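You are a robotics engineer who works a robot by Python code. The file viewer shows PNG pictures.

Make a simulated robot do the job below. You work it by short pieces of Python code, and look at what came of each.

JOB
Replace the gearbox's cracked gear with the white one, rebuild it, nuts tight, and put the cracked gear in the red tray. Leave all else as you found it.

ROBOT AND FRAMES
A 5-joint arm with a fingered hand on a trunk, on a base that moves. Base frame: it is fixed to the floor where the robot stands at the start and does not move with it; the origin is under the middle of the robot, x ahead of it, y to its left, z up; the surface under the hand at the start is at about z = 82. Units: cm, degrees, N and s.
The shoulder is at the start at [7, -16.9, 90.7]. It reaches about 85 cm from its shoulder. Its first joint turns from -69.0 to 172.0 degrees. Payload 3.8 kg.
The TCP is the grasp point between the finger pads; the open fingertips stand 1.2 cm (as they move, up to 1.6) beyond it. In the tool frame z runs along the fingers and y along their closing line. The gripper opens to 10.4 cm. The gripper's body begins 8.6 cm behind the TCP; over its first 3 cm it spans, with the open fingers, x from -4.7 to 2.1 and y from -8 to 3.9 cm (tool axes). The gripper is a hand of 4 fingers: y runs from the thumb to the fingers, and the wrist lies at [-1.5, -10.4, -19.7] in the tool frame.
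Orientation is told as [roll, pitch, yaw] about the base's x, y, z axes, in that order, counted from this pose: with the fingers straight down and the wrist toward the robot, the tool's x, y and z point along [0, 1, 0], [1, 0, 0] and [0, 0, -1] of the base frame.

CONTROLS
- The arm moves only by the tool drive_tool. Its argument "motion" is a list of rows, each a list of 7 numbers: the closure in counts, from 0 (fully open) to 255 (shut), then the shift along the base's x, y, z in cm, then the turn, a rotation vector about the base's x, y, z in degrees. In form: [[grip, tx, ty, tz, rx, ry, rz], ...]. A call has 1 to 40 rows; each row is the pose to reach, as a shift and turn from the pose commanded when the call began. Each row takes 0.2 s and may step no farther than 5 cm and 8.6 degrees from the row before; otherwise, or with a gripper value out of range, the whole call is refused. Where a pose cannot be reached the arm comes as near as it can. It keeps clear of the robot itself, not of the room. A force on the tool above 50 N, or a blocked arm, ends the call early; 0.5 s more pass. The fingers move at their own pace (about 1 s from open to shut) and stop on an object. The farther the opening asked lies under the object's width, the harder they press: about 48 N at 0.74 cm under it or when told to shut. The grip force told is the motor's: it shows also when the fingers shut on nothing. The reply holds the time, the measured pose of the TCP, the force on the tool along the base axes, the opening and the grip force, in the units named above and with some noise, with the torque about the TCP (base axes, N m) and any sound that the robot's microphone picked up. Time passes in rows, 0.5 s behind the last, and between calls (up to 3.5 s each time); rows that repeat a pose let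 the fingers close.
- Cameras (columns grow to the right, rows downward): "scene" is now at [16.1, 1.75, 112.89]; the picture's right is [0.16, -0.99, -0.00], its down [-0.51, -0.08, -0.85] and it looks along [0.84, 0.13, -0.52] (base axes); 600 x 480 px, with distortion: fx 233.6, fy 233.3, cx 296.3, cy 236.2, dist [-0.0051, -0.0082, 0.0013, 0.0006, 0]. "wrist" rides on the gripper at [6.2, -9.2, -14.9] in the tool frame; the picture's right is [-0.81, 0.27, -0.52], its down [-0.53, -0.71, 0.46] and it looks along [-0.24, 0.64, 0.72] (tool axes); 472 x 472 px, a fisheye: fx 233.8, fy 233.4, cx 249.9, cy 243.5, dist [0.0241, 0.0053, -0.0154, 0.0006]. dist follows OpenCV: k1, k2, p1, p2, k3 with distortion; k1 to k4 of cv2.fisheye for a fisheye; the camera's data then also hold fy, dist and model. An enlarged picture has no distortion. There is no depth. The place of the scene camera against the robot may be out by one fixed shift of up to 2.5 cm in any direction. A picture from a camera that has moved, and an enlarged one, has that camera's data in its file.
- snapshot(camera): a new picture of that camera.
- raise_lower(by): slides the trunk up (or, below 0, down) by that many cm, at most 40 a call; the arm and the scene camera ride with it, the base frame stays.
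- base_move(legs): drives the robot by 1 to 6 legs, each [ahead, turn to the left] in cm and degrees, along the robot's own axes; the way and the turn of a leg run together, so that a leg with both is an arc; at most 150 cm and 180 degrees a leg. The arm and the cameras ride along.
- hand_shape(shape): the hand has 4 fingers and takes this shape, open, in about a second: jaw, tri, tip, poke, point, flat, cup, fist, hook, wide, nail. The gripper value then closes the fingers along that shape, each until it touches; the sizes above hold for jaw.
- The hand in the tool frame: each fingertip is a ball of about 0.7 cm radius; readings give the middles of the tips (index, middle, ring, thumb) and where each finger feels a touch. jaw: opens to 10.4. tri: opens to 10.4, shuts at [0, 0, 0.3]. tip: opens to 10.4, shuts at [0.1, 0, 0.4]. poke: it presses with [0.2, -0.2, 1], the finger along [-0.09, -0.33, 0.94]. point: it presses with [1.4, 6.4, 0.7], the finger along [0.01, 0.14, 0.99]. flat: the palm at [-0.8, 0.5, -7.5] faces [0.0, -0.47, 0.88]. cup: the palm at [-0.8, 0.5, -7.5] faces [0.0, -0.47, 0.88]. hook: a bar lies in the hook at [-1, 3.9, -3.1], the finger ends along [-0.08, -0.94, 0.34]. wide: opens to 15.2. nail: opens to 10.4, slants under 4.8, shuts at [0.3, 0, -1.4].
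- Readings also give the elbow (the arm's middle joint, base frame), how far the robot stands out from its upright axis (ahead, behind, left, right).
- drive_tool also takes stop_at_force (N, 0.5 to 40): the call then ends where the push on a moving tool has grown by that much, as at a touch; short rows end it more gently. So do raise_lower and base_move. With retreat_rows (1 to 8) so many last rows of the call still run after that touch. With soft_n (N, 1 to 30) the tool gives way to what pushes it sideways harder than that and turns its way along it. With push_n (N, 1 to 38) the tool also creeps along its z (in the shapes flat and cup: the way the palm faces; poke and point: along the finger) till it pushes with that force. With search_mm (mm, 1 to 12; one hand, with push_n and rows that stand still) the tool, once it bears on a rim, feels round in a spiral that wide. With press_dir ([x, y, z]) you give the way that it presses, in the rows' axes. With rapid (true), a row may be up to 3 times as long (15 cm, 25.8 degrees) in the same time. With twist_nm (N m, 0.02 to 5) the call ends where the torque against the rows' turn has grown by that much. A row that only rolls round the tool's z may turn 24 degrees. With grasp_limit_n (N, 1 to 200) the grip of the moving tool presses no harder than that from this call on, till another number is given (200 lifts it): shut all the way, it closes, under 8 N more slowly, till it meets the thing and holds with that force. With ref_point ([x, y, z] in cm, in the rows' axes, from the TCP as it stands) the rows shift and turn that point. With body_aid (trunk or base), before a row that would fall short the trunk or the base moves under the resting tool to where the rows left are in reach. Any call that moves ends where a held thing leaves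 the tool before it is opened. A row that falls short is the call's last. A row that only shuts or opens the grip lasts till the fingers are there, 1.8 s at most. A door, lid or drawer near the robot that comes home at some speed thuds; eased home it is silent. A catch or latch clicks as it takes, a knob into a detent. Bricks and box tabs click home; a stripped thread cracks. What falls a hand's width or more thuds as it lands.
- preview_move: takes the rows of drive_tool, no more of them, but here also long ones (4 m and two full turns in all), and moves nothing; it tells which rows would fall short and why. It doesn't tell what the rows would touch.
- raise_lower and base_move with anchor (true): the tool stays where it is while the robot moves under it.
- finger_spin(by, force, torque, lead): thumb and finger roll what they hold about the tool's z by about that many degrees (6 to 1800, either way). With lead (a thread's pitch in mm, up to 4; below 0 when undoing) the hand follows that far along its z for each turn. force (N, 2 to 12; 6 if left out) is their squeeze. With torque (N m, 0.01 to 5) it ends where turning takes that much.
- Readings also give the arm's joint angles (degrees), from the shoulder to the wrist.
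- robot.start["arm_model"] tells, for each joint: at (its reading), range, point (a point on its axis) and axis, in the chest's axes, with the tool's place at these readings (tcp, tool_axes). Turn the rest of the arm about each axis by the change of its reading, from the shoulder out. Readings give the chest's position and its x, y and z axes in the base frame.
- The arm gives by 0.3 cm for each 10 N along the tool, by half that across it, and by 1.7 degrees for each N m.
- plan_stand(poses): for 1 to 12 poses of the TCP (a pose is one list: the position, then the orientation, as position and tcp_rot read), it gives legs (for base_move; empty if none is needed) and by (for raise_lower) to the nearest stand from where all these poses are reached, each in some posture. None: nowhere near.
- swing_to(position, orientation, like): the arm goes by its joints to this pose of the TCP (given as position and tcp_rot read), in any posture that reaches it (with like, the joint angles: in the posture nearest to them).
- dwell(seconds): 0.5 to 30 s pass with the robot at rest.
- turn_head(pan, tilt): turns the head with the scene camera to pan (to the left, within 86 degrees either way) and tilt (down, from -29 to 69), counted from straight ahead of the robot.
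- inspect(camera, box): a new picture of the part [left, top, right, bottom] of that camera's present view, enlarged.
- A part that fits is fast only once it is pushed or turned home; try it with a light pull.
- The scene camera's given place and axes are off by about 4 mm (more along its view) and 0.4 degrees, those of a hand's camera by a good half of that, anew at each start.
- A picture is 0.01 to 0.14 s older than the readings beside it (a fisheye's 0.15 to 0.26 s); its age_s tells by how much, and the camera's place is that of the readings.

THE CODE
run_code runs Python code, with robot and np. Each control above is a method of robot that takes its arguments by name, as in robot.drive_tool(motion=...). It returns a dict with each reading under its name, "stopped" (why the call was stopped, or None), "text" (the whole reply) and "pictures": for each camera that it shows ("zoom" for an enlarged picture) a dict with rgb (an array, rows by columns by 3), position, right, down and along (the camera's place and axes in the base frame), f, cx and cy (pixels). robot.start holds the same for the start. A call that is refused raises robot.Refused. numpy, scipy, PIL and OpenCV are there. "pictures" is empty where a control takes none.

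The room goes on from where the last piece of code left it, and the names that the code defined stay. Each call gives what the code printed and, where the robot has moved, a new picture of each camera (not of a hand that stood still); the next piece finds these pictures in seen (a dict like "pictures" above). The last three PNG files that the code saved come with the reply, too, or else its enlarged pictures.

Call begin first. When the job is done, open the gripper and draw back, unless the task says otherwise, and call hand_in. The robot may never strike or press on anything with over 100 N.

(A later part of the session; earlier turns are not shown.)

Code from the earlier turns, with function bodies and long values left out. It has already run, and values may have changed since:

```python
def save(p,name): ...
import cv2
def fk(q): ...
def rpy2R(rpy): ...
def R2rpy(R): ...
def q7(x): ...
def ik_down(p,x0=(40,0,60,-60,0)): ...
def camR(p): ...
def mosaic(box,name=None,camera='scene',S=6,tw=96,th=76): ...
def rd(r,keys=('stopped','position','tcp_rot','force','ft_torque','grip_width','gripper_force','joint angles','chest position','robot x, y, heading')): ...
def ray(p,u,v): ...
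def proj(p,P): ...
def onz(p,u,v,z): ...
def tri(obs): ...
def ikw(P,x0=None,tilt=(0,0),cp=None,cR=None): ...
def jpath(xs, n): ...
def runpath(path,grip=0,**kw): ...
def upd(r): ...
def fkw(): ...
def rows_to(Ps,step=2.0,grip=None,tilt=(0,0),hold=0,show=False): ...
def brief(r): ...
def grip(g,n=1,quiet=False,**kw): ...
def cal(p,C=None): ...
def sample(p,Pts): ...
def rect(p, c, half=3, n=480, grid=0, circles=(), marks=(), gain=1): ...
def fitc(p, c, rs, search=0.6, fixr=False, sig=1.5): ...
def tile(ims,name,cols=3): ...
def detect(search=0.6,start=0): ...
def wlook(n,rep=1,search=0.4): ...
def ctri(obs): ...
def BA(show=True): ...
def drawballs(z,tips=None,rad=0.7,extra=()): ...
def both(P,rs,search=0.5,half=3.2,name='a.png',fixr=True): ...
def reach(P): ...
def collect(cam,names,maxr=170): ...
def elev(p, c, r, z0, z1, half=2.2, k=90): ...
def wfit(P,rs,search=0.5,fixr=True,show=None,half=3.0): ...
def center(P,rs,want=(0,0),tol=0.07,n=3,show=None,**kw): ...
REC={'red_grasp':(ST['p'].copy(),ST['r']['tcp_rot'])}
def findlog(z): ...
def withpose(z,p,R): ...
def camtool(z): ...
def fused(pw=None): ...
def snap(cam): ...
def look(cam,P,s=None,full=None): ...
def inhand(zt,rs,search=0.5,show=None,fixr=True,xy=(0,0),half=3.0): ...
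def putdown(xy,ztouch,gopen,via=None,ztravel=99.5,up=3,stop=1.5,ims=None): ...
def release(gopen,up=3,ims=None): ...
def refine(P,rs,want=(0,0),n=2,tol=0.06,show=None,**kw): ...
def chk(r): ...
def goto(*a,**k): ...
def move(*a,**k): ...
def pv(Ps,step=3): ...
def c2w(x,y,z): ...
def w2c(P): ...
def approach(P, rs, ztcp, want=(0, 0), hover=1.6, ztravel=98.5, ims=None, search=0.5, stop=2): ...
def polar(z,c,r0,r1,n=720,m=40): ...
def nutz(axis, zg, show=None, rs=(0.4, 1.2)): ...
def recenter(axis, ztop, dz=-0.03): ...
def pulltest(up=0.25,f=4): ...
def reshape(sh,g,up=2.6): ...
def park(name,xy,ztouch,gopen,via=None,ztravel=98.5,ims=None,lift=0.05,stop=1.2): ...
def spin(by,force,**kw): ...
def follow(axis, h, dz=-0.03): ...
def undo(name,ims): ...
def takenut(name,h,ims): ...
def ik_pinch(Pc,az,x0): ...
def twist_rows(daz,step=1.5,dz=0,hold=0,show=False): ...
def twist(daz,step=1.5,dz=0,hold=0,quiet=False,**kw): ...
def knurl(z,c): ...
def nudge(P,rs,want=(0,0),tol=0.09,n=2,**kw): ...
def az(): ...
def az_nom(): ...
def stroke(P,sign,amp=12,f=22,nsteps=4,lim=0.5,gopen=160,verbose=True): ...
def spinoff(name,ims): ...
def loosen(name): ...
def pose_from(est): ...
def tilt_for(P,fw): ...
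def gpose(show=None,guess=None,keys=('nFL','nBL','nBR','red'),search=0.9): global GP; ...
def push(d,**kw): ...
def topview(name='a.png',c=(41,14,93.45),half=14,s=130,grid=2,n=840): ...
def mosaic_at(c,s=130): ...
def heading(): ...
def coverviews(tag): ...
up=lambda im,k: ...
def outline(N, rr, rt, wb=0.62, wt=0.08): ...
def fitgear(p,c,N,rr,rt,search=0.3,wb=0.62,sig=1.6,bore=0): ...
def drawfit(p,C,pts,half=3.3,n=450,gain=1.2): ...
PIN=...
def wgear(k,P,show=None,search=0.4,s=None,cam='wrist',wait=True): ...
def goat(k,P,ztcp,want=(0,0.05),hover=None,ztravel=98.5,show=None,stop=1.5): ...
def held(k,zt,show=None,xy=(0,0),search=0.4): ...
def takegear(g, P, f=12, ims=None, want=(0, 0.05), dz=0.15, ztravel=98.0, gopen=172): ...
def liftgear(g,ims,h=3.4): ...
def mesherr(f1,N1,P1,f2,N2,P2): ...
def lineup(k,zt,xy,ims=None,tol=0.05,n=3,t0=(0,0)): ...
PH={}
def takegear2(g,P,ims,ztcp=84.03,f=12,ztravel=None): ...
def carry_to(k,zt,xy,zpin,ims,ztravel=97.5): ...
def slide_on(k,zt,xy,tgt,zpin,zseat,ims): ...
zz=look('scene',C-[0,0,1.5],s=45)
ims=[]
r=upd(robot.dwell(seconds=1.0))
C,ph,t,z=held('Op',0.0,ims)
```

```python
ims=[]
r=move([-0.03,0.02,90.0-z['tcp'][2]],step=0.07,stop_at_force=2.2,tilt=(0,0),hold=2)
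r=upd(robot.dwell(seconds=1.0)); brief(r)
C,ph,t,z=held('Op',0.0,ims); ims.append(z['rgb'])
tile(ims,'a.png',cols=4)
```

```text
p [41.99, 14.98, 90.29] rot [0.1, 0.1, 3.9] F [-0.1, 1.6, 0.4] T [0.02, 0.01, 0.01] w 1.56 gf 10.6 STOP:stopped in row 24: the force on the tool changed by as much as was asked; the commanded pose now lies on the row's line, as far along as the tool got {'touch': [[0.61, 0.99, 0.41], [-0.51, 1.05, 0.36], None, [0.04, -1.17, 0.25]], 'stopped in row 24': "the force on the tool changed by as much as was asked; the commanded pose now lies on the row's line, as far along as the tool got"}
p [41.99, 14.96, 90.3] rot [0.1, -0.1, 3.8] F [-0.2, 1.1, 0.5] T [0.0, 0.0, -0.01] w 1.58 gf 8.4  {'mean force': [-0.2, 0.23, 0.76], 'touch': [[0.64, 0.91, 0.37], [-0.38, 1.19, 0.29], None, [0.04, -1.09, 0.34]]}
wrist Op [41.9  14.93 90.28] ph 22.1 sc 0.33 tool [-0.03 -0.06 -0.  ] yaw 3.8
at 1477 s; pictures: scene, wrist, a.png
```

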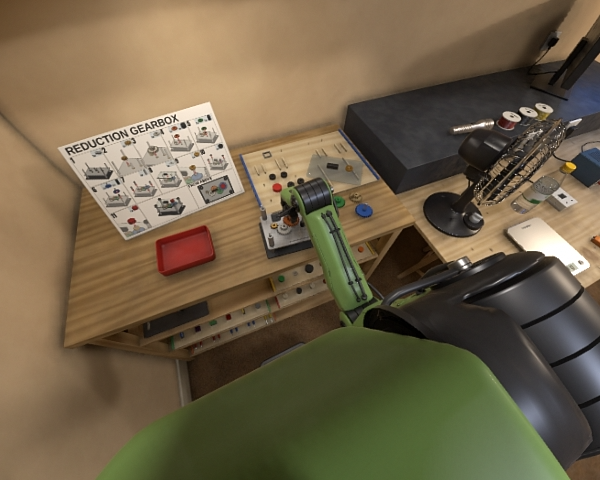

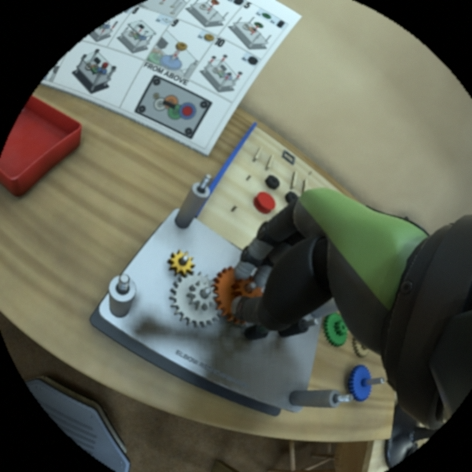

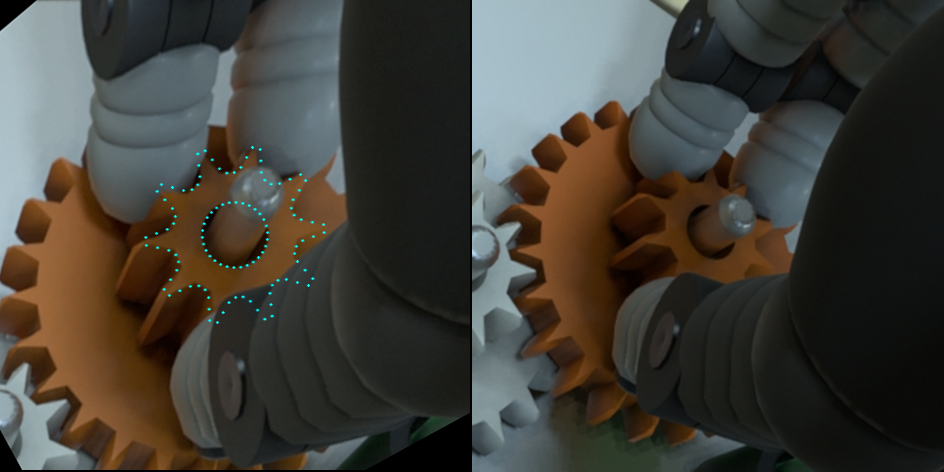

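```python
ims=[]
move([0,0,0.04],quiet=True,tilt=(0,0))
REC['O_put']=release(183,up=3,ims=None)
r=goto([[42,15,97.5],[49.5,-4.1,97.5]],step=2,quiet=True)
upd(robot.dwell(seconds=0.5))
C,PH['Wp'],t,z=wgear('Wp',[*PIN['W'],89.03],ims,cam='scene',s=50,wait=False)
C,PH['Ow'],t,z=wgear('Ow',[*PIN['O'],88.87],ims,cam='scene',s=50,wait=False)
C,PH['Op'],t,z=wgear('Op',[*PIN['O'],90.03],ims,cam='scene',s=50,wait=False)
print(mesherr(PH['Wp'],10,PIN['W'],PH['Ow'],24,PIN['O']))
C,phGp,t,z=wgear('Gp',[49.48,-4.07,84.0],ims,wait=False)
C,phGw,t,z=wgear('Gw',[C[0],C[1],82.85],ims,wait=False)
tile(ims,'a.png',cols=3)
```

```text
p [42.0, 14.95, 90.31] rot [0.1, -0.1, 3.8] F [-1.0, -0.6, -0.2] T [0.01, -0.03, 0.01] w 2.82 gf 0.0  {'mean force': [-0.03, 0.2, 0.12]}
p [41.95, 14.89, 93.44] rot [-0.2, 0.1, 3.7] F [0.0, 0.3, -0.3] T [0.02, 0.01, 0.02] w 2.88 gf 0.0  
scene Wp [40.   17.58 89.03] ph 10.6 sc 0.47 tool [ 10.32 -21.2    8.5 ] yaw -40.4
scene Ow [42.05 14.81 88.87] ph 14.8 sc 0.46 tool [  9.53 -17.84   8.66] yaw -40.4
scene Op [41.99 14.82 90.03] ph 21.6 sc 0.44 tool [  9.5 -17.9   7.5] yaw -40.4
-43.022783577845075
wrist Gp [49.39 -3.96 84.  ] ph 26.3 sc 0.38 tool [-0.01 -0.09 13.53] yaw -40.4
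wrist Gw [49.41 -3.98 82.85] ph 12.6 sc 0.36 tool [-0.02 -0.07 14.68] yaw -40.4
at 1484 s; pictures: scene, wrist, a.png
```

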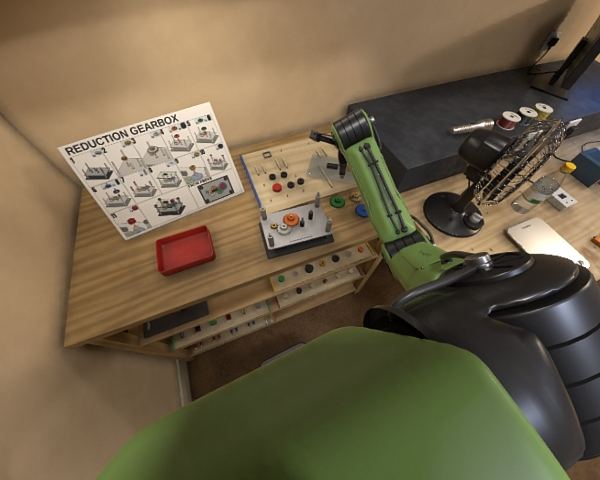

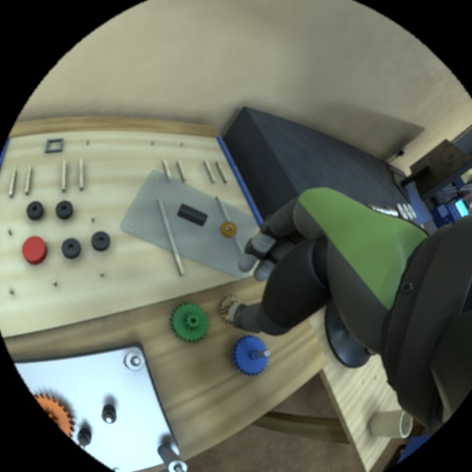

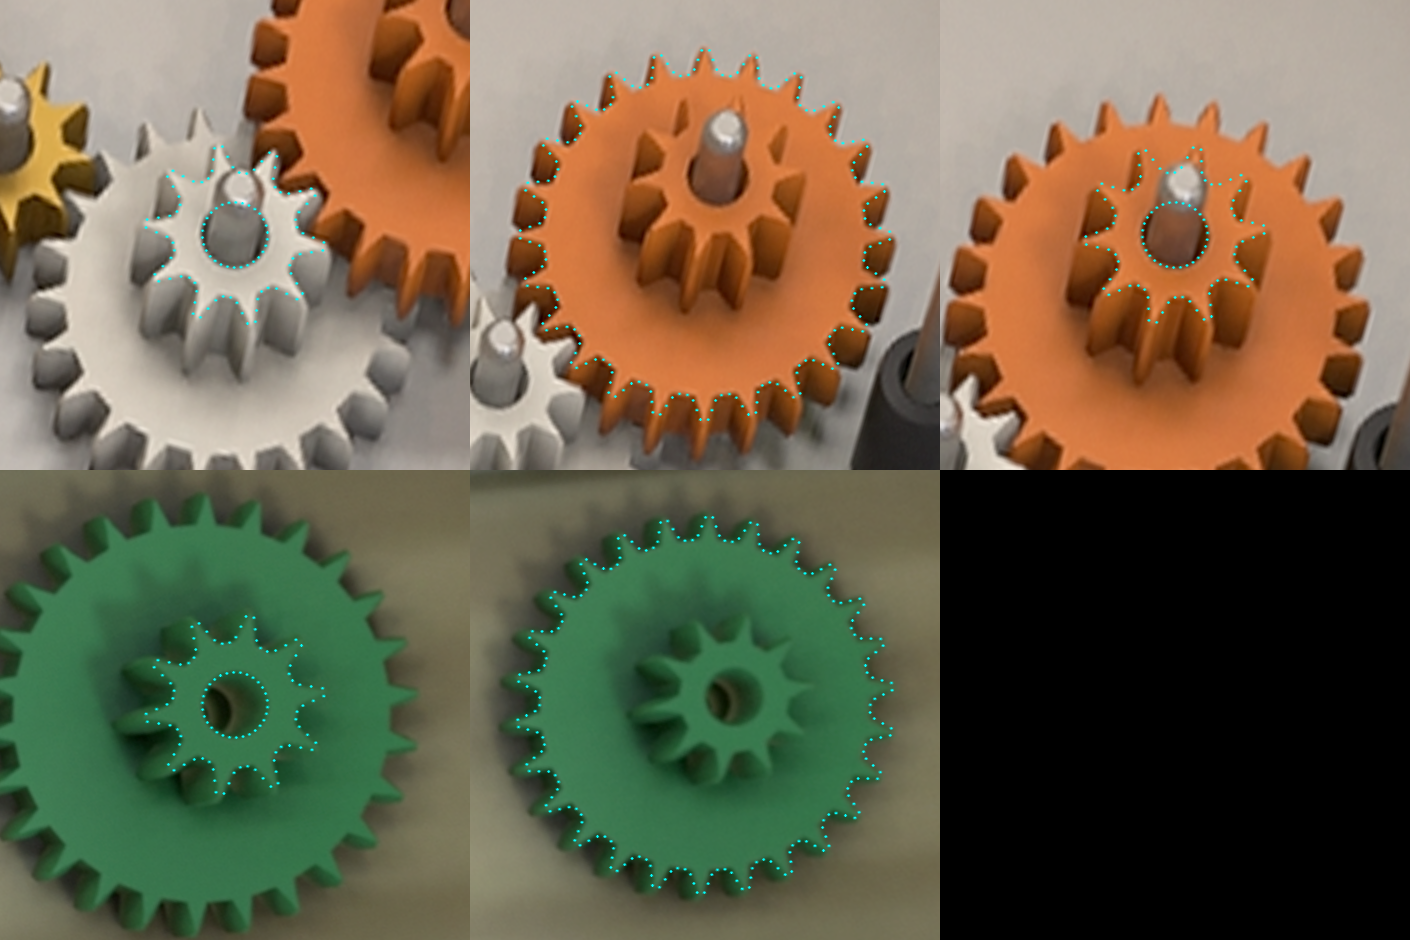

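```python
ims=[]
zt,ph,yaw=takegear2('G',[49.42,-4.0,84.0],ims,ztcp=84.04)
x,t_,R,_=ikw(np.array([40.0,11.87,92])); yd=R2rpy(R)[2]
dph=(ph-phGp+18)%36-18
print('dph',dph,'mesh err',mesherr(PH['Op'],10,PIN['O'],phGw+dph+yd-yaw,26,PIN['G']))
tile(ims,'a.png',cols=3)
```

```text
wrist Gp [49.37 -3.89 84.  ] ph 26.1 sc 0.35 tool [ 0.14 -0.05  1.93] yaw -33.7
p [49.32, -3.95, 84.1] rot [0.0, -0.1, -31.4] F [0.5, -0.6, 0.3] T [-0.01, 0.02, 0.01] w 3.28 gf 0.0  
wrist Gp [49.32 -3.99 84.  ] ph 26.1 sc 0.34 tool [-0.03  0.02  0.08] yaw -31.4
tcp [49.31 -3.96 84.08]
p [49.33, -3.95, 84.11] rot [0.0, -0.1, -31.4] F [1.0, -0.3, 0.1] T [-0.02, 0.01, 0.0] w 1.55 gf 11.4  {'mean force': [0.27, 0.25, 0.13], 'touch': [[0.62, 1.03, 0.4], [-0.65, 1.02, 0.3], None, [0.1, -1.12, 0.31]]}
[[0.88, 1.25, 0.41], [-0.93, 1.23, 0.31], [-2.46, -0.63, -6.32], [-0.05, -1.63, 0.27]]
wrist Gp [49.26 -3.96 84.  ] ph 22.5 sc 0.32 tool [-0.03 -0.04  0.08] yaw -31.4
p [49.51, -3.88, 84.74] rot [0.0, -0.1, -32.0] F [-0.6, -0.3, 0.3] T [-0.02, 0.04, -0.03] w 1.33 gf 11.9  {'mean force': [0.11, 0.05, 0.04], 'touch': [[0.66, 0.88, 0.36], [-0.71, 0.91, 0.24], None, [0.07, -1.07, 0.43]]}
wrist Gp [49.34 -3.86 84.62] ph 22.4 sc 0.32 tool [ 0.01 -0.09  0.08] yaw -32.0
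p [49.51, -3.88, 84.72] rot [0.0, -0.1, -32.0] F [0.3, -0.5, -0.4] T [0.03, -0.01, 0.0] w 1.42 gf 12.5  {'mean force': [0.04, 0.01, -0.02], 'touch': [[0.54, 1.02, 0.44], [-0.58, 0.95, 0.39], None, [0.08, -1.16, 0.33]]}
wrist Gp [49.31 -3.91 84.61] ph 22.2 sc 0.31 tool [-0.05 -0.08  0.08] yaw -32.0
dph -4.132512637930962 mesh err 94.24257913860129
at 1498 s; pictures: scene, wrist, a.png
```

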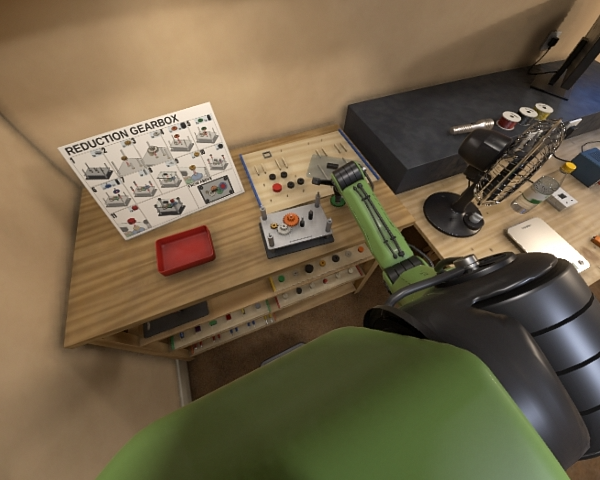

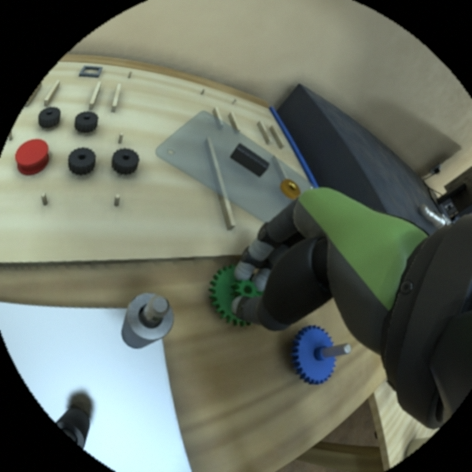

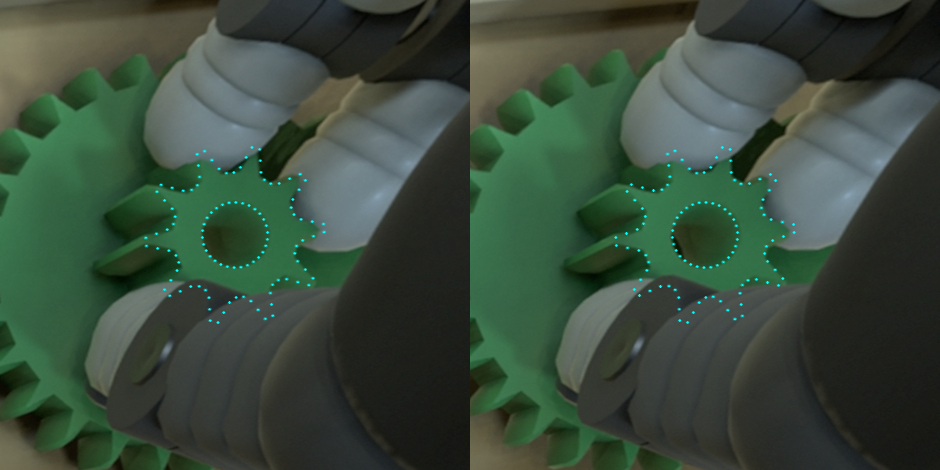

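```python
ims=[]
r=move([[0,0,1.0],[0,0,0],[0,0,1.0],[0,0,0.2]],step=0.15,tilt=(0,0),hold=6); C,ph,t,z=held('Gp',0.08,ims)
r=upd(robot.dwell(seconds=3)); brief(r); C,ph,t,z=held('Gp',0.08,ims)
tile(ims,'a.png',cols=3)
```

```text
p [49.37, -3.77, 85.08] rot [0.0, -0.1, -32.2] F [-0.5, -1.1, 0.9] T [-0.03, 0.0, 0.0] w 1.33 gf 11.9  {'mean force': [-0.17, -0.3, -0.26], 'touch': [[0.59, 0.98, 0.42], [-0.44, 1.07, 0.43], None, [0.07, -1.18, 0.43]]}
wrist Gp [49.26 -3.8  84.88] ph 20.2 sc 0.30 tool [-0.01 -0.11  0.08] yaw -32.3
p [49.37, -3.77, 85.07] rot [0.0, -0.1, -32.2] F [0.4, -0.6, 0.2] T [0.02, 0.01, 0.01] w 1.33 gf 11.9  {'mean force': [0.01, -0.07, -0.15], 'touch': [[0.63, 0.96, 0.42], [-0.49, 1.14, 0.38], None, [0.13, -1.15, 0.42]]}
wrist Gp [49.24 -3.8  84.88] ph 20.4 sc 0.30 tool [-0.02 -0.12  0.08] yaw -32.3
at 1509 s; pictures: scene, wrist, a.png
```

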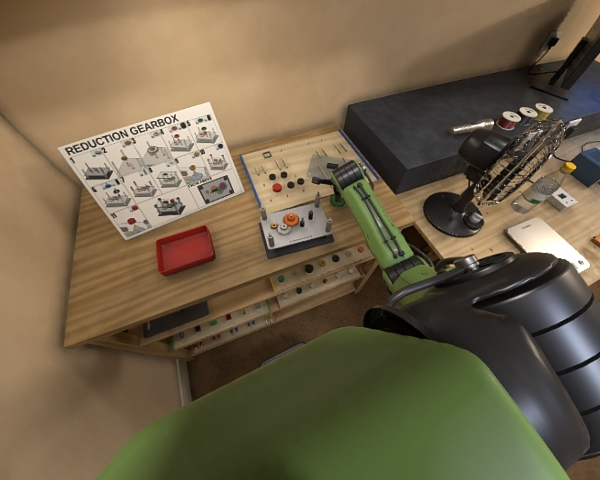

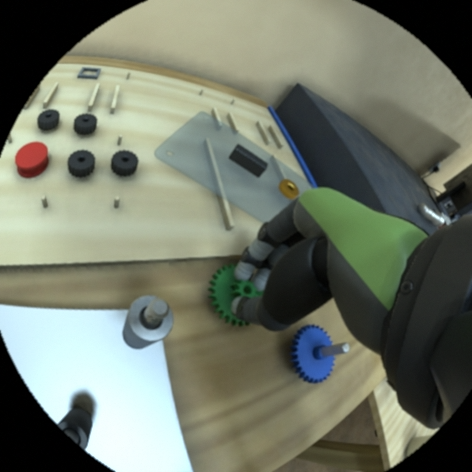

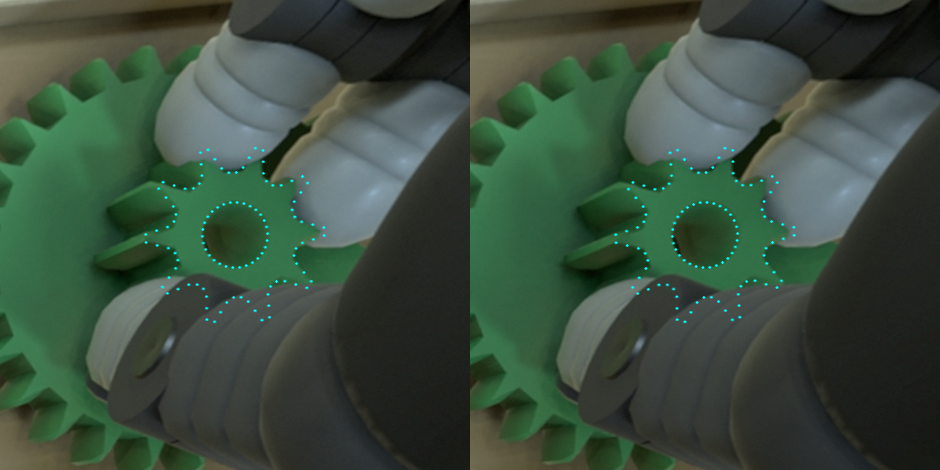

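```python
ims=[]
r=move([0,0,-1.2],step=0.08,stop_at_force=1.5,tilt=(0,0)); print(fused()[0])
r=grip(178,n=2)
C,ph0,t,z=wgear('Gp',[49.3,-3.85,84.0])
e=z['tR']@np.array([t[0],t[1]-0.03,0]); e[2]=83.95-z['tcp'][2]
r=move(e,step=0.05,stop_at_force=1.2,tilt=(0,0)); print(fused()[0])
r=grip(255,n=6,grasp_limit_n=9); print(r['fingertips'])
C,ph,t,z=wgear('Gp',[49.3,-3.85,84.0],ims); zt=t[2]
r=move([0,0,0.7],step=0.1,stop_at_force=3,tilt=(0,0),hold=2); held('Gp',zt)
r=move([[0,0,0.8],[0,0,0],[0,0,0.8],[0,0,0.0]],step=0.15,tilt=(0,0),hold=6); C,ph,t,z=held('Gp',zt,ims)
r=upd(robot.dwell(seconds=3)); brief(r); C,ph,t,z=held('Gp',zt,ims)
yaw=R2rpy(z['tR'])[2]; dph=(ph-phGp+18)%36-18
print('dph',dph,'mesh err',mesherr(PH['Op'],10,PIN['O'],phGw+dph+yd-yaw,26,PIN['G']))
tile(ims,'a.png',cols=3)
```

```text
p [49.5, -3.86, 84.0] rot [0.0, 0.0, -31.3] F [-1.0, 0.4, 1.1] T [0.01, 0.01, 0.02] w 1.44 gf 11.8 STOP:stopped in row 14: the force on the tool changed by as much as was asked; the commanded pose now lies on the row's line, as far along as the tool got {'touch': [[0.51, 0.99, 0.37], [-0.49, 1.13, 0.36], None, [0.04, -1.11, 0.35]], 'stopped in row 14': "the force on the tool changed by as much as was asked; the commanded pose now lies on the row's line, as far along as the tool got"}
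[49.37 -3.89 84.  ]
p [49.5, -3.88, 83.96] rot [0.0, 0.0, -31.3] F [-0.5, 0.4, 0.9] T [0.0, -0.01, -0.01] w 3.24 gf 0.1  {'mean force': [0.08, -0.1, 0.43]}
wrist Gp [49.22 -3.8  84.  ] ph 22.9 sc 0.34 tool [-0.   -0.18 -0.02] yaw -31.4
p [49.14, -3.76, 84.1] rot [0.2, -0.3, -31.0] F [-0.4, 0.2, 1.1] T [0.01, -0.03, 0.02] w 3.24 gf 0.0  
[49.13 -3.82 84.02]
p [49.16, -3.78, 84.15] rot [0.1, -0.4, -31.1] F [0.6, 0.2, 1.2] T [0.01, 0.01, 0.0] w 1.13 gf 6.9  {'mean force': [0.01, -0.29, 0.77], 'touch': [[0.69, 0.35, 0.43], [-0.62, 0.43, 0.39], None, [-0.03, -1.81, 0.34]]}
[[1.05, 0.75, 0.39], [-0.9, 0.77, 0.3], [-2.47, -0.68, -6.16], [0.02, -2.16, 0.24]]
wrist Gp [49.16 -3.48 84.  ] ph 27.7 sc 0.21 tool [ 0.3  -0.21  0.04] yaw -31.1
p [49.09, -3.86, 84.75] rot [-0.3, 0.1, -31.6] F [-0.6, 0.1, -0.5] T [0.01, -0.01, 0.02] w 1.13 gf 7.5  {'mean force': [0.06, 0.61, -0.2], 'touch': [[0.76, 0.33, 0.39], [-0.53, 0.51, 0.38], None, [0.0, -1.67, 0.22]]}
wrist Gp [49.49 -4.22 84.64] ph 19.7 sc 0.21 tool [-0.12  0.52  0.04] yaw -31.6
p [49.06, -3.85, 84.75] rot [0.0, 0.2, -32.0] F [-0.3, -0.4, -0.1] T [0.01, -0.01, -0.03] w 1.02 gf 8.9  {'mean force': [-0.04, 0.04, 0.03], 'touch': [[0.65, 0.42, 0.37], [-0.53, 0.59, 0.39], None, [0.0, -1.71, 0.31]]}
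wrist Gp [48.95 -3.57 84.64] ph 33.6 sc 0.21 tool [ 0.14 -0.21  0.05] yaw -32.0
p [49.06, -3.85, 84.75] rot [0.0, 0.2, -32.0] F [-0.9, 0.0, -0.7] T [0.02, 0.0, 0.0] w 1.02 gf 8.9  {'mean force': [-0.06, -0.07, -0.28], 'touch': [[0.57, 0.4, 0.43], [-0.49, 0.64, 0.39], None, [0.03, -1.7, 0.25]]}
wrist Gp [48.95 -3.57 84.64] ph 33.6 sc 0.21 tool [ 0.14 -0.21  0.05] yaw -32.0
dph 7.261258683679017 mesh err 31.79168986062632
at 1531 s; pictures: scene, wrist, a.png
```

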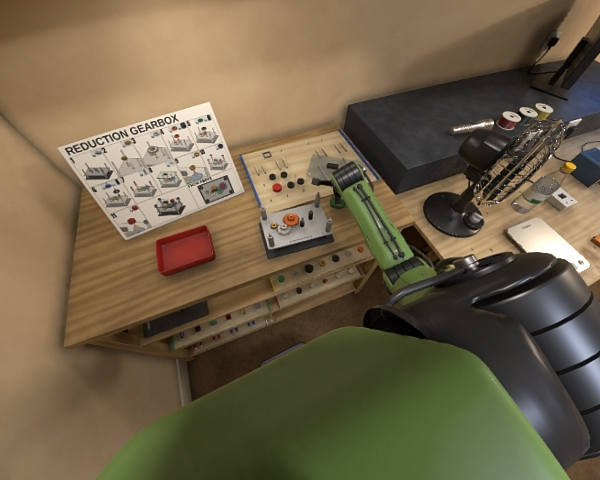

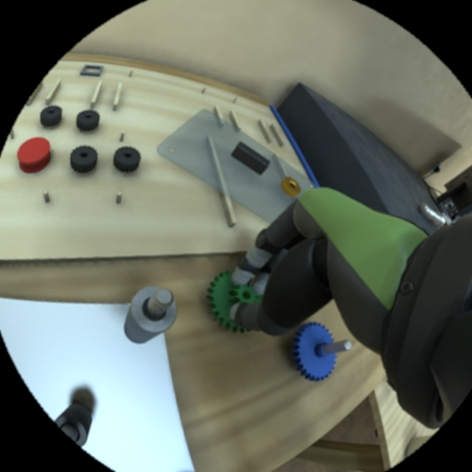

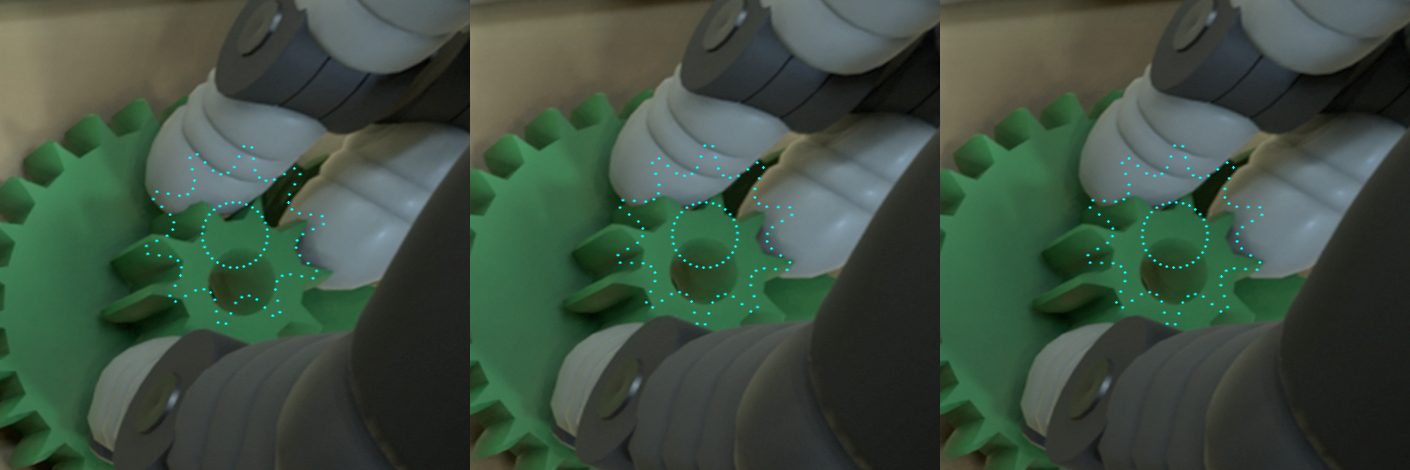

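```python
ims=[]
C,ph,t,z=held('Gp',0.05,xy=(0,-0.65))
r=move([0,0,-1.0],step=0.08,stop_at_force=1.2,tilt=(0,0)); print(fused()[0])
r=move([0,0,0.1],quiet=True,tilt=(0,0))
r=grip(172,n=2)
P=np.array([C[0],C[1],84.0])
r=move([0,0,0.3],quiet=True,tilt=(0,0))
C,ph0,t,z=wgear('Gp',P,ims,search=0.5)
e=z['tR']@np.array([t[0],t[1]-0.03,0]); e[2]=0; move(e,step=0.2,tilt=(0,0),quiet=True)
C,ph0,t,z=wgear('Gp',[C[0],C[1],84.0]); C2,phw0,t2,z2=wgear('Gw',[C[0],C[1],82.85],ims,search=0.12)
e=z['tR']@np.array([t[0],t[1]-0.03,0]); e[2]=84.06-z['tcp'][2]
r=move(e,step=0.05,stop_at_force=1.2,tilt=(0,0),hold=3); print(fused()[0])
tile(ims,'a.png',cols=3)
```

```text
wrist Gp [48.5  -3.56 84.64] ph 24.0 sc 0.30 tool [-0.09 -0.6   0.05] yaw -32.0
p [49.09, -3.84, 84.12] rot [-0.1, -0.1, -31.2] F [0.2, 0.4, 0.7] T [0.0, 0.01, 0.01] w 1.01 gf 9.2 STOP:stopped in row 11: the force on the tool changed by as much as was asked; the commanded pose now lies on the row's line, as far along as the tool got {'touch': [[0.71, 0.34, 0.32], [-0.45, 0.54, 0.44], None, [0.11, -1.65, 0.28]], 'stopped in row 11': "the force on the tool changed by as much as was asked; the commanded pose now lies on the row's line, as far along as the tool got"}
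[49.13 -3.8  84.06]
p [49.25, -3.9, 84.13] rot [-0.2, -0.1, -31.2] F [0.0, -0.6, 0.4] T [0.02, -0.02, 0.0] w 3.44 gf 0.0  {'mean force': [-0.13, 0.19, 0.0]}
wrist Gp [48.67 -3.61 84.  ] ph 22.8 sc 0.32 tool [-0.17 -0.6   0.42] yaw -31.8
wrist Gp [48.54 -3.52 84.  ] ph 22.9 sc 0.33 tool [0.13 0.01 0.36] yaw -31.5
wrist Gw [48.55 -3.55 82.85] ph 9.1 sc 0.25 tool [0.1  0.03 1.51] yaw -31.5
p [48.63, -3.44, 84.25] rot [0.2, 0.0, -31.3] F [0.4, -0.4, -0.2] T [-0.02, 0.01, 0.01] w 3.44 gf 0.0  {'mean force': [-0.06, -0.02, 0.16]}
[48.63 -3.48 84.21]
at 1541 s; pictures: scene, wrist, a.png
```

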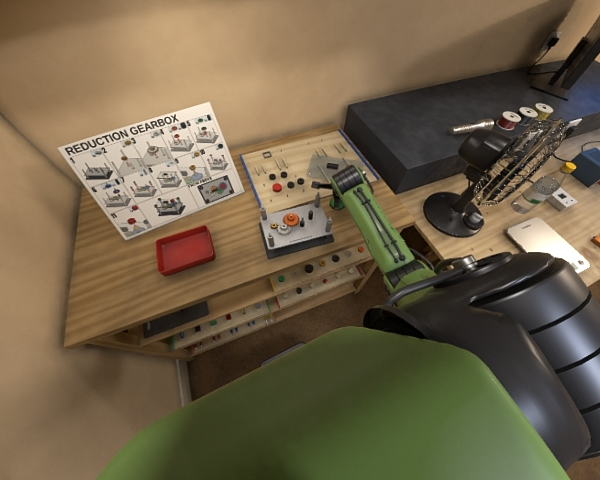

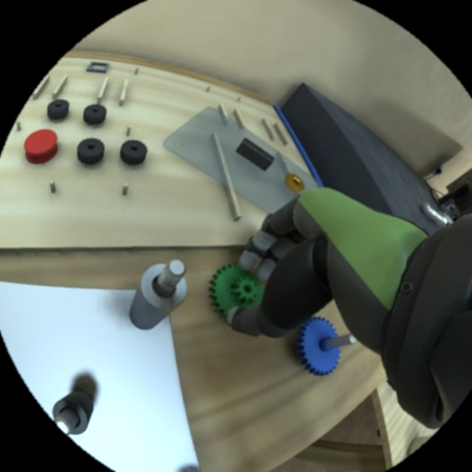

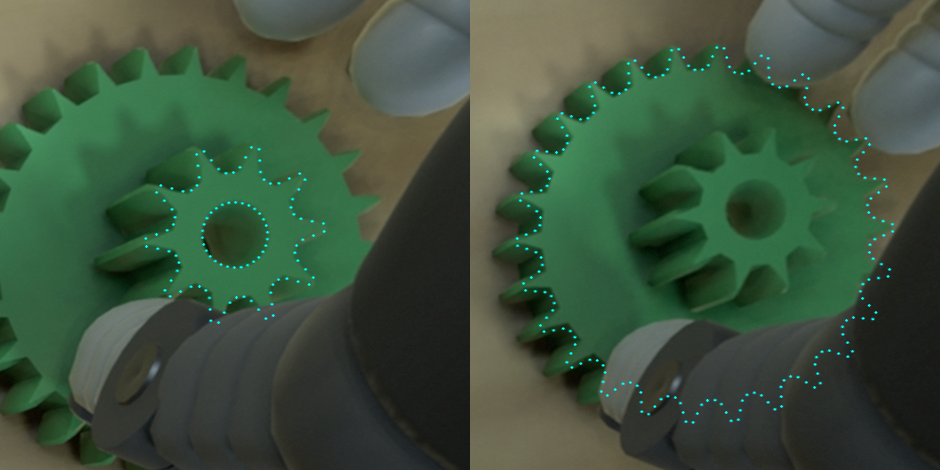

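```python
ims=[]
for i in range(3):
    p=fused()[0]
    if abs(p[2]-84.05)<0.04: break
    r=move([0,0,84.05-p[2]],step=0.05,stop_at_force=1.2,tilt=(0,0),hold=2)
C,ph0,t,z=wgear('Gp',[48.55,-3.52,84.0]); print(z['tcp'])
r=grip(255,n=6,grasp_limit_n=9); print(r['fingertips'])
C,ph,t,z=wgear('Gp',[48.55,-3.52,84.0],ims); zt=t[2]
r=move([0,0,0.7],step=0.1,stop_at_force=3,tilt=(0,0),hold=2); held('Gp',zt)
r=move([[0,0,0.8],[0,0,0],[0,0,0.8],[0,0,0.0]],step=0.15,tilt=(0,0),hold=6); C,ph,t,z=held('Gp',zt,ims)
r=upd(robot.dwell(seconds=3)); brief(r); C,ph,t,z=held('Gp',zt,ims)
yaw=R2rpy(z['tR'])[2]; dph=(ph-phGp+18)%36-18
print('dph',dph,'mesh err',mesherr(PH['Op'],10,PIN['O'],phGw+dph+yd-yaw,26,PIN['G']))
tile(ims,'a.png',cols=3)
```

```text
p [48.65, -3.3, 84.01] rot [0.0, -0.2, -30.9] F [0.0, 0.6, 1.1] T [-0.04, -0.05, -0.03] w 3.45 gf 0.0  {'mean force': [0.25, 0.19, 0.52], 'touch': [None, [-1.27, 2.31, 1.15], None, None]}
p [48.73, -3.51, 84.03] rot [0.0, -0.2, -30.9] F [0.0, 0.5, 0.6] T [0.01, -0.02, -0.02] w 3.45 gf 0.1  {'mean force': [0.3, 0.13, 0.06]}
wrist Gp [48.65 -3.6  84.  ] ph 23.0 sc 0.34 tool [-0.06  0.01  0.08] yaw -30.9
[48.67 -3.54 84.08]
p [48.74, -3.51, 84.03] rot [0.0, -0.2, -30.9] F [0.0, -0.3, -0.1] T [-0.02, -0.01, -0.03] w 1.44 gf 6.1  {'mean force': [-0.02, 0.16, -0.03], 'touch': [[0.52, 1.19, 0.44], [-0.53, 1.03, 0.39], None, [0.0, -1.13, 0.35]]}
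[[0.85, 1.49, 0.39], [-0.95, 1.35, 0.38], [-2.49, -0.42, -6.53], [0.07, -1.61, 0.31]]
wrist Gp [48.67 -3.51 84.  ] ph 22.5 sc 0.33 tool [ 0.03 -0.02  0.07] yaw -30.9
p [48.61, -3.56, 84.83] rot [-0.2, 0.2, -31.4] F [0.1, -0.6, 0.5] T [0.03, 0.05, 0.0] w 1.43 gf 5.8  {'mean force': [-0.29, 0.15, 0.36], 'touch': [[0.47, 1.25, 0.4], [-0.62, 1.0, 0.48], None, [0.04, -1.09, 0.32]]}
wrist Gp [48.57 -3.48 84.65] ph 22.6 sc 0.32 tool [ 0.04 -0.02  0.07] yaw -31.4
p [48.66, -3.53, 84.82] rot [-0.1, 0.3, -31.8] F [0.0, 0.0, -1.0] T [-0.01, 0.03, 0.0] w 1.59 gf 6.3  {'mean force': [0.06, 0.03, -0.39], 'touch': [[0.4, 1.22, 0.43], [-0.49, 0.99, 0.39], None, [0.06, -1.12, 0.32]]}
wrist Gp [48.59 -3.43 84.68] ph 20.8 sc 0.32 tool [ 0.02 -0.02  0.07] yaw -31.8
p [48.59, -3.43, 84.79] rot [-0.1, 0.3, -31.8] F [-0.3, 0.0, -0.3] T [0.01, 0.02, 0.0] w 1.59 gf 6.2  {'mean force': [0.06, 0.05, -0.29], 'touch': [[0.43, 1.24, 0.37], [-0.52, 1.01, 0.45], None, [-0.03, -1.15, 0.28]]}
wrist Gp [48.58 -3.42 84.68] ph 21.1 sc 0.32 tool [ 0.02 -0.04  0.07] yaw -31.8
dph -5.25124178831971 mesh err 60.71264843994163
at 1560 s; pictures: scene, wrist, a.png
```

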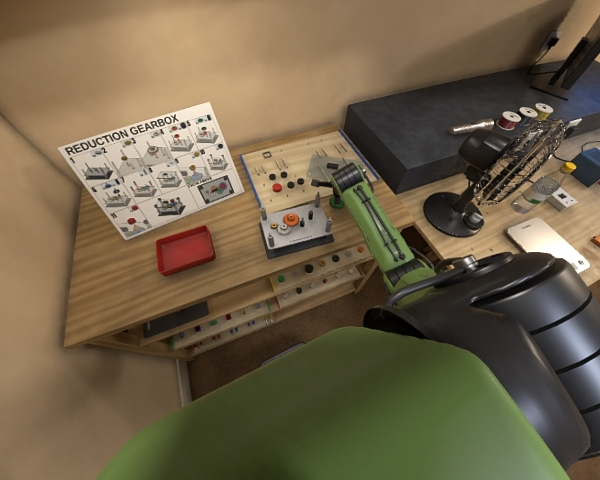

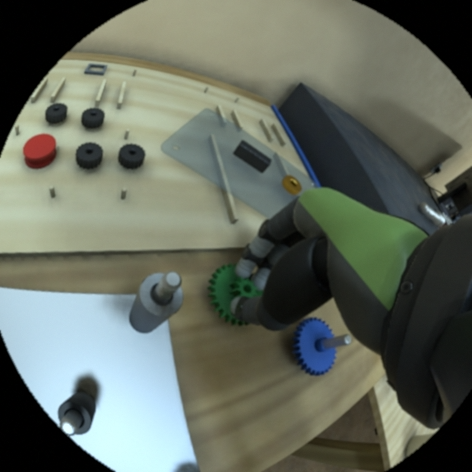

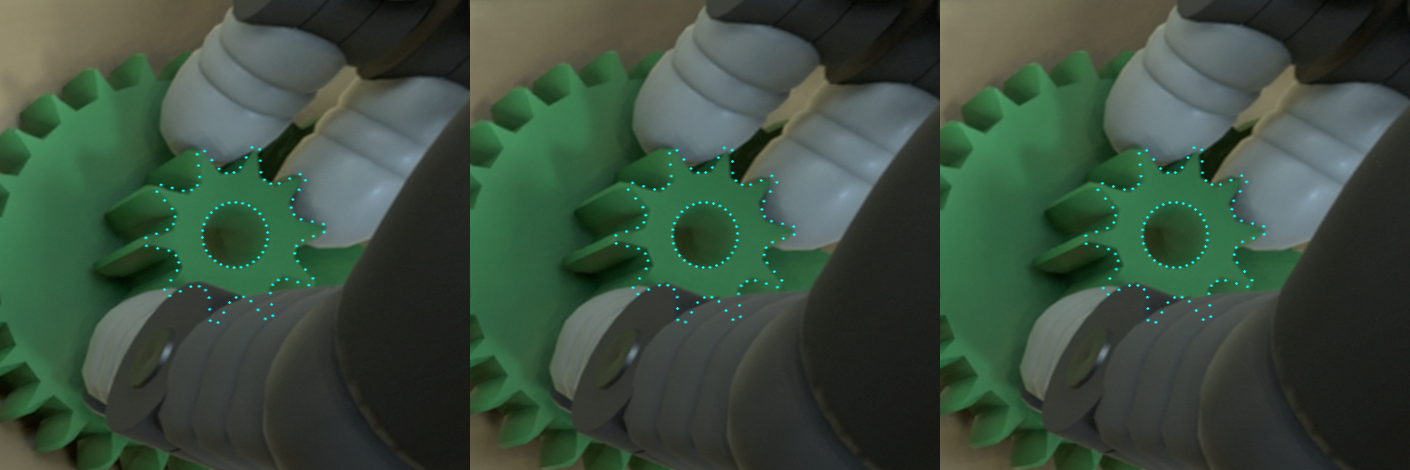

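```python
ims=[]
ztG=zt
tgt=carry_to('Gp',ztG,(40.0,11.87),91.9,ims,ztravel=99.5)
r=goto([[tgt[0],tgt[1],94.5]],step=0.6,stop_at_force=2.5)
C,ph,t,z=lineup('Gp',ztG,(39.98,11.88),ims,tol=0.07)
r=move([0,0,92.75-z['tcp'][2]],step=0.06,stop_at_force=2.2,tilt=(0,0),hold=2)
C,ph,t,z=held('Gp',ztG,ims)
tile(ims,'a.png',cols=4)
```

```text
wrist Gp [48.59 -3.47 87.64] ph 19.0 sc 0.35 tool [ 0.02 -0.04  0.07] yaw -33.4
p [40.09, 11.81, 99.58] rot [0.0, 0.2, -4.8] F [0.2, -0.4, 0.4] T [0.02, 0.0, 0.02] w 1.62 gf 6.4  {'touch': [[0.49, 1.08, 0.26], [-0.6, 1.01, 0.4], None, [0.07, -1.08, 0.29]]}
wrist Gp [39.94 11.84 99.44] ph 11.4 sc 0.37 tool [ 0.03 -0.08  0.07] yaw -4.9
pin [40.   11.96 91.9 ] 0.40322749571117095
p [40.05, 11.78, 94.4] rot [0.0, 0.2, -3.4] F [-0.1, 0.5, -0.5] T [0.03, 0.01, -0.02] w 1.6 gf 6.0  {'touch': [[0.5, 1.12, 0.33], [-0.46, 0.97, 0.36], None, [0.03, -1.04, 0.3]]}
wrist Gp [39.89 11.89 94.44] ph 12.8 sc 0.37 tool [ 0.06 -0.08  0.07] yaw -3.4
wrist Gp [40.04 11.76 94.39] ph 13.6 sc 0.37 tool [-0.04  0.05  0.07] yaw -3.2
wrist Gp [39.96 11.93 94.36] ph 12.9 sc 0.37 tool [-0.01  0.05  0.07] yaw -3.1
p [39.94, 11.88, 92.85] rot [0.1, -0.1, -3.1] F [0.0, 1.3, 0.3] T [0.02, 0.03, -0.01] w 1.67 gf 6.3  {'mean force': [-0.27, 0.47, -0.2], 'touch': [[0.61, 1.15, 0.33], [-0.67, 1.09, 0.45], None, [-0.01, -0.98, 0.31]]}
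wrist Gp [39.93 11.9  92.74] ph 12.4 sc 0.37 tool [-0.01  0.04  0.07] yaw -3.1
at 1580 s; pictures: scene, wrist, a.png
```

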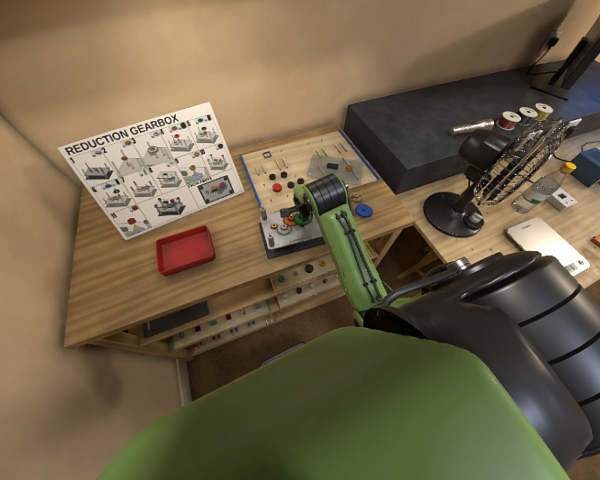

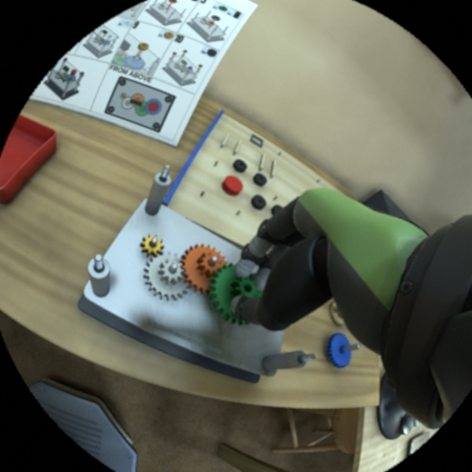

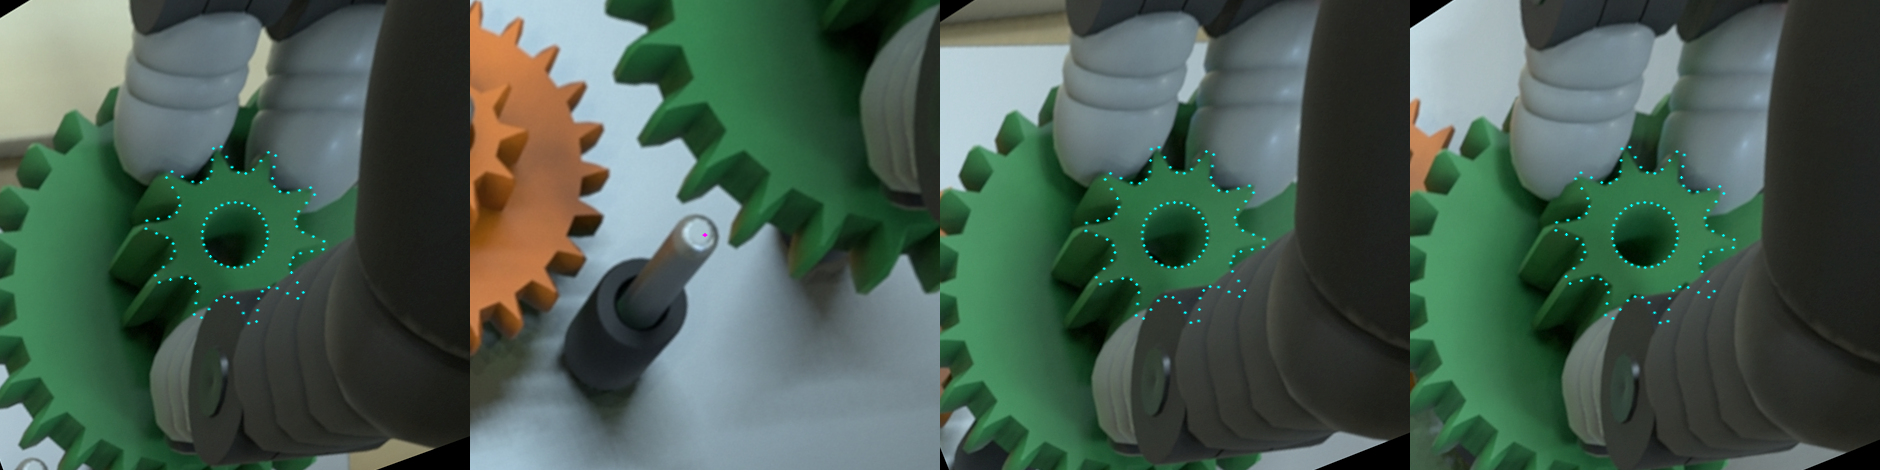

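```python
ims=[]
r=move([0,0.02,91.05-z['tcp'][2]],step=0.07,stop_at_force=2.2,tilt=(0,0),hold=2)
r=upd(robot.dwell(seconds=1.0)); brief(r)
C,ph,t,z=held('Gp',ztG,ims); ims.append(z['rgb'])
tile(ims,'a.png',cols=4)
```

```text
p [39.89, 11.99, 91.33] rot [-0.4, 0.2, -2.0] F [0.9, 0.4, 0.8] T [-0.01, -0.01, 0.06] w 1.52 gf 6.3 STOP:stopped in row 25: the force on the tool changed by as much as was asked; the commanded pose now lies on the row's line, as far along as the tool got {'touch': [[0.45, 1.21, 0.34], [-0.43, 1.12, 0.34], None, [0.0, -1.16, 0.26]], 'stopped in row 25': "the force on the tool changed by as much as was asked; the commanded pose now lies on the row's line, as far along as the tool got"}
p [39.9, 11.98, 91.32] rot [-0.4, 0.2, -2.0] F [-0.9, 0.3, 1.8] T [-0.03, 0.02, 0.01] w 1.54 gf 6.3  {'mean force': [0.26, 0.38, 0.92], 'touch': [[0.42, 1.31, 0.35], [-0.54, 1.06, 0.4], None, [0.04, -1.11, 0.34]]}
wrist Gp [39.91 11.96 91.24] ph 13.6 sc 0.36 tool [ 0.01 -0.01  0.07] yaw -2.0
at 1587 s; pictures: scene, wrist, a.png
```

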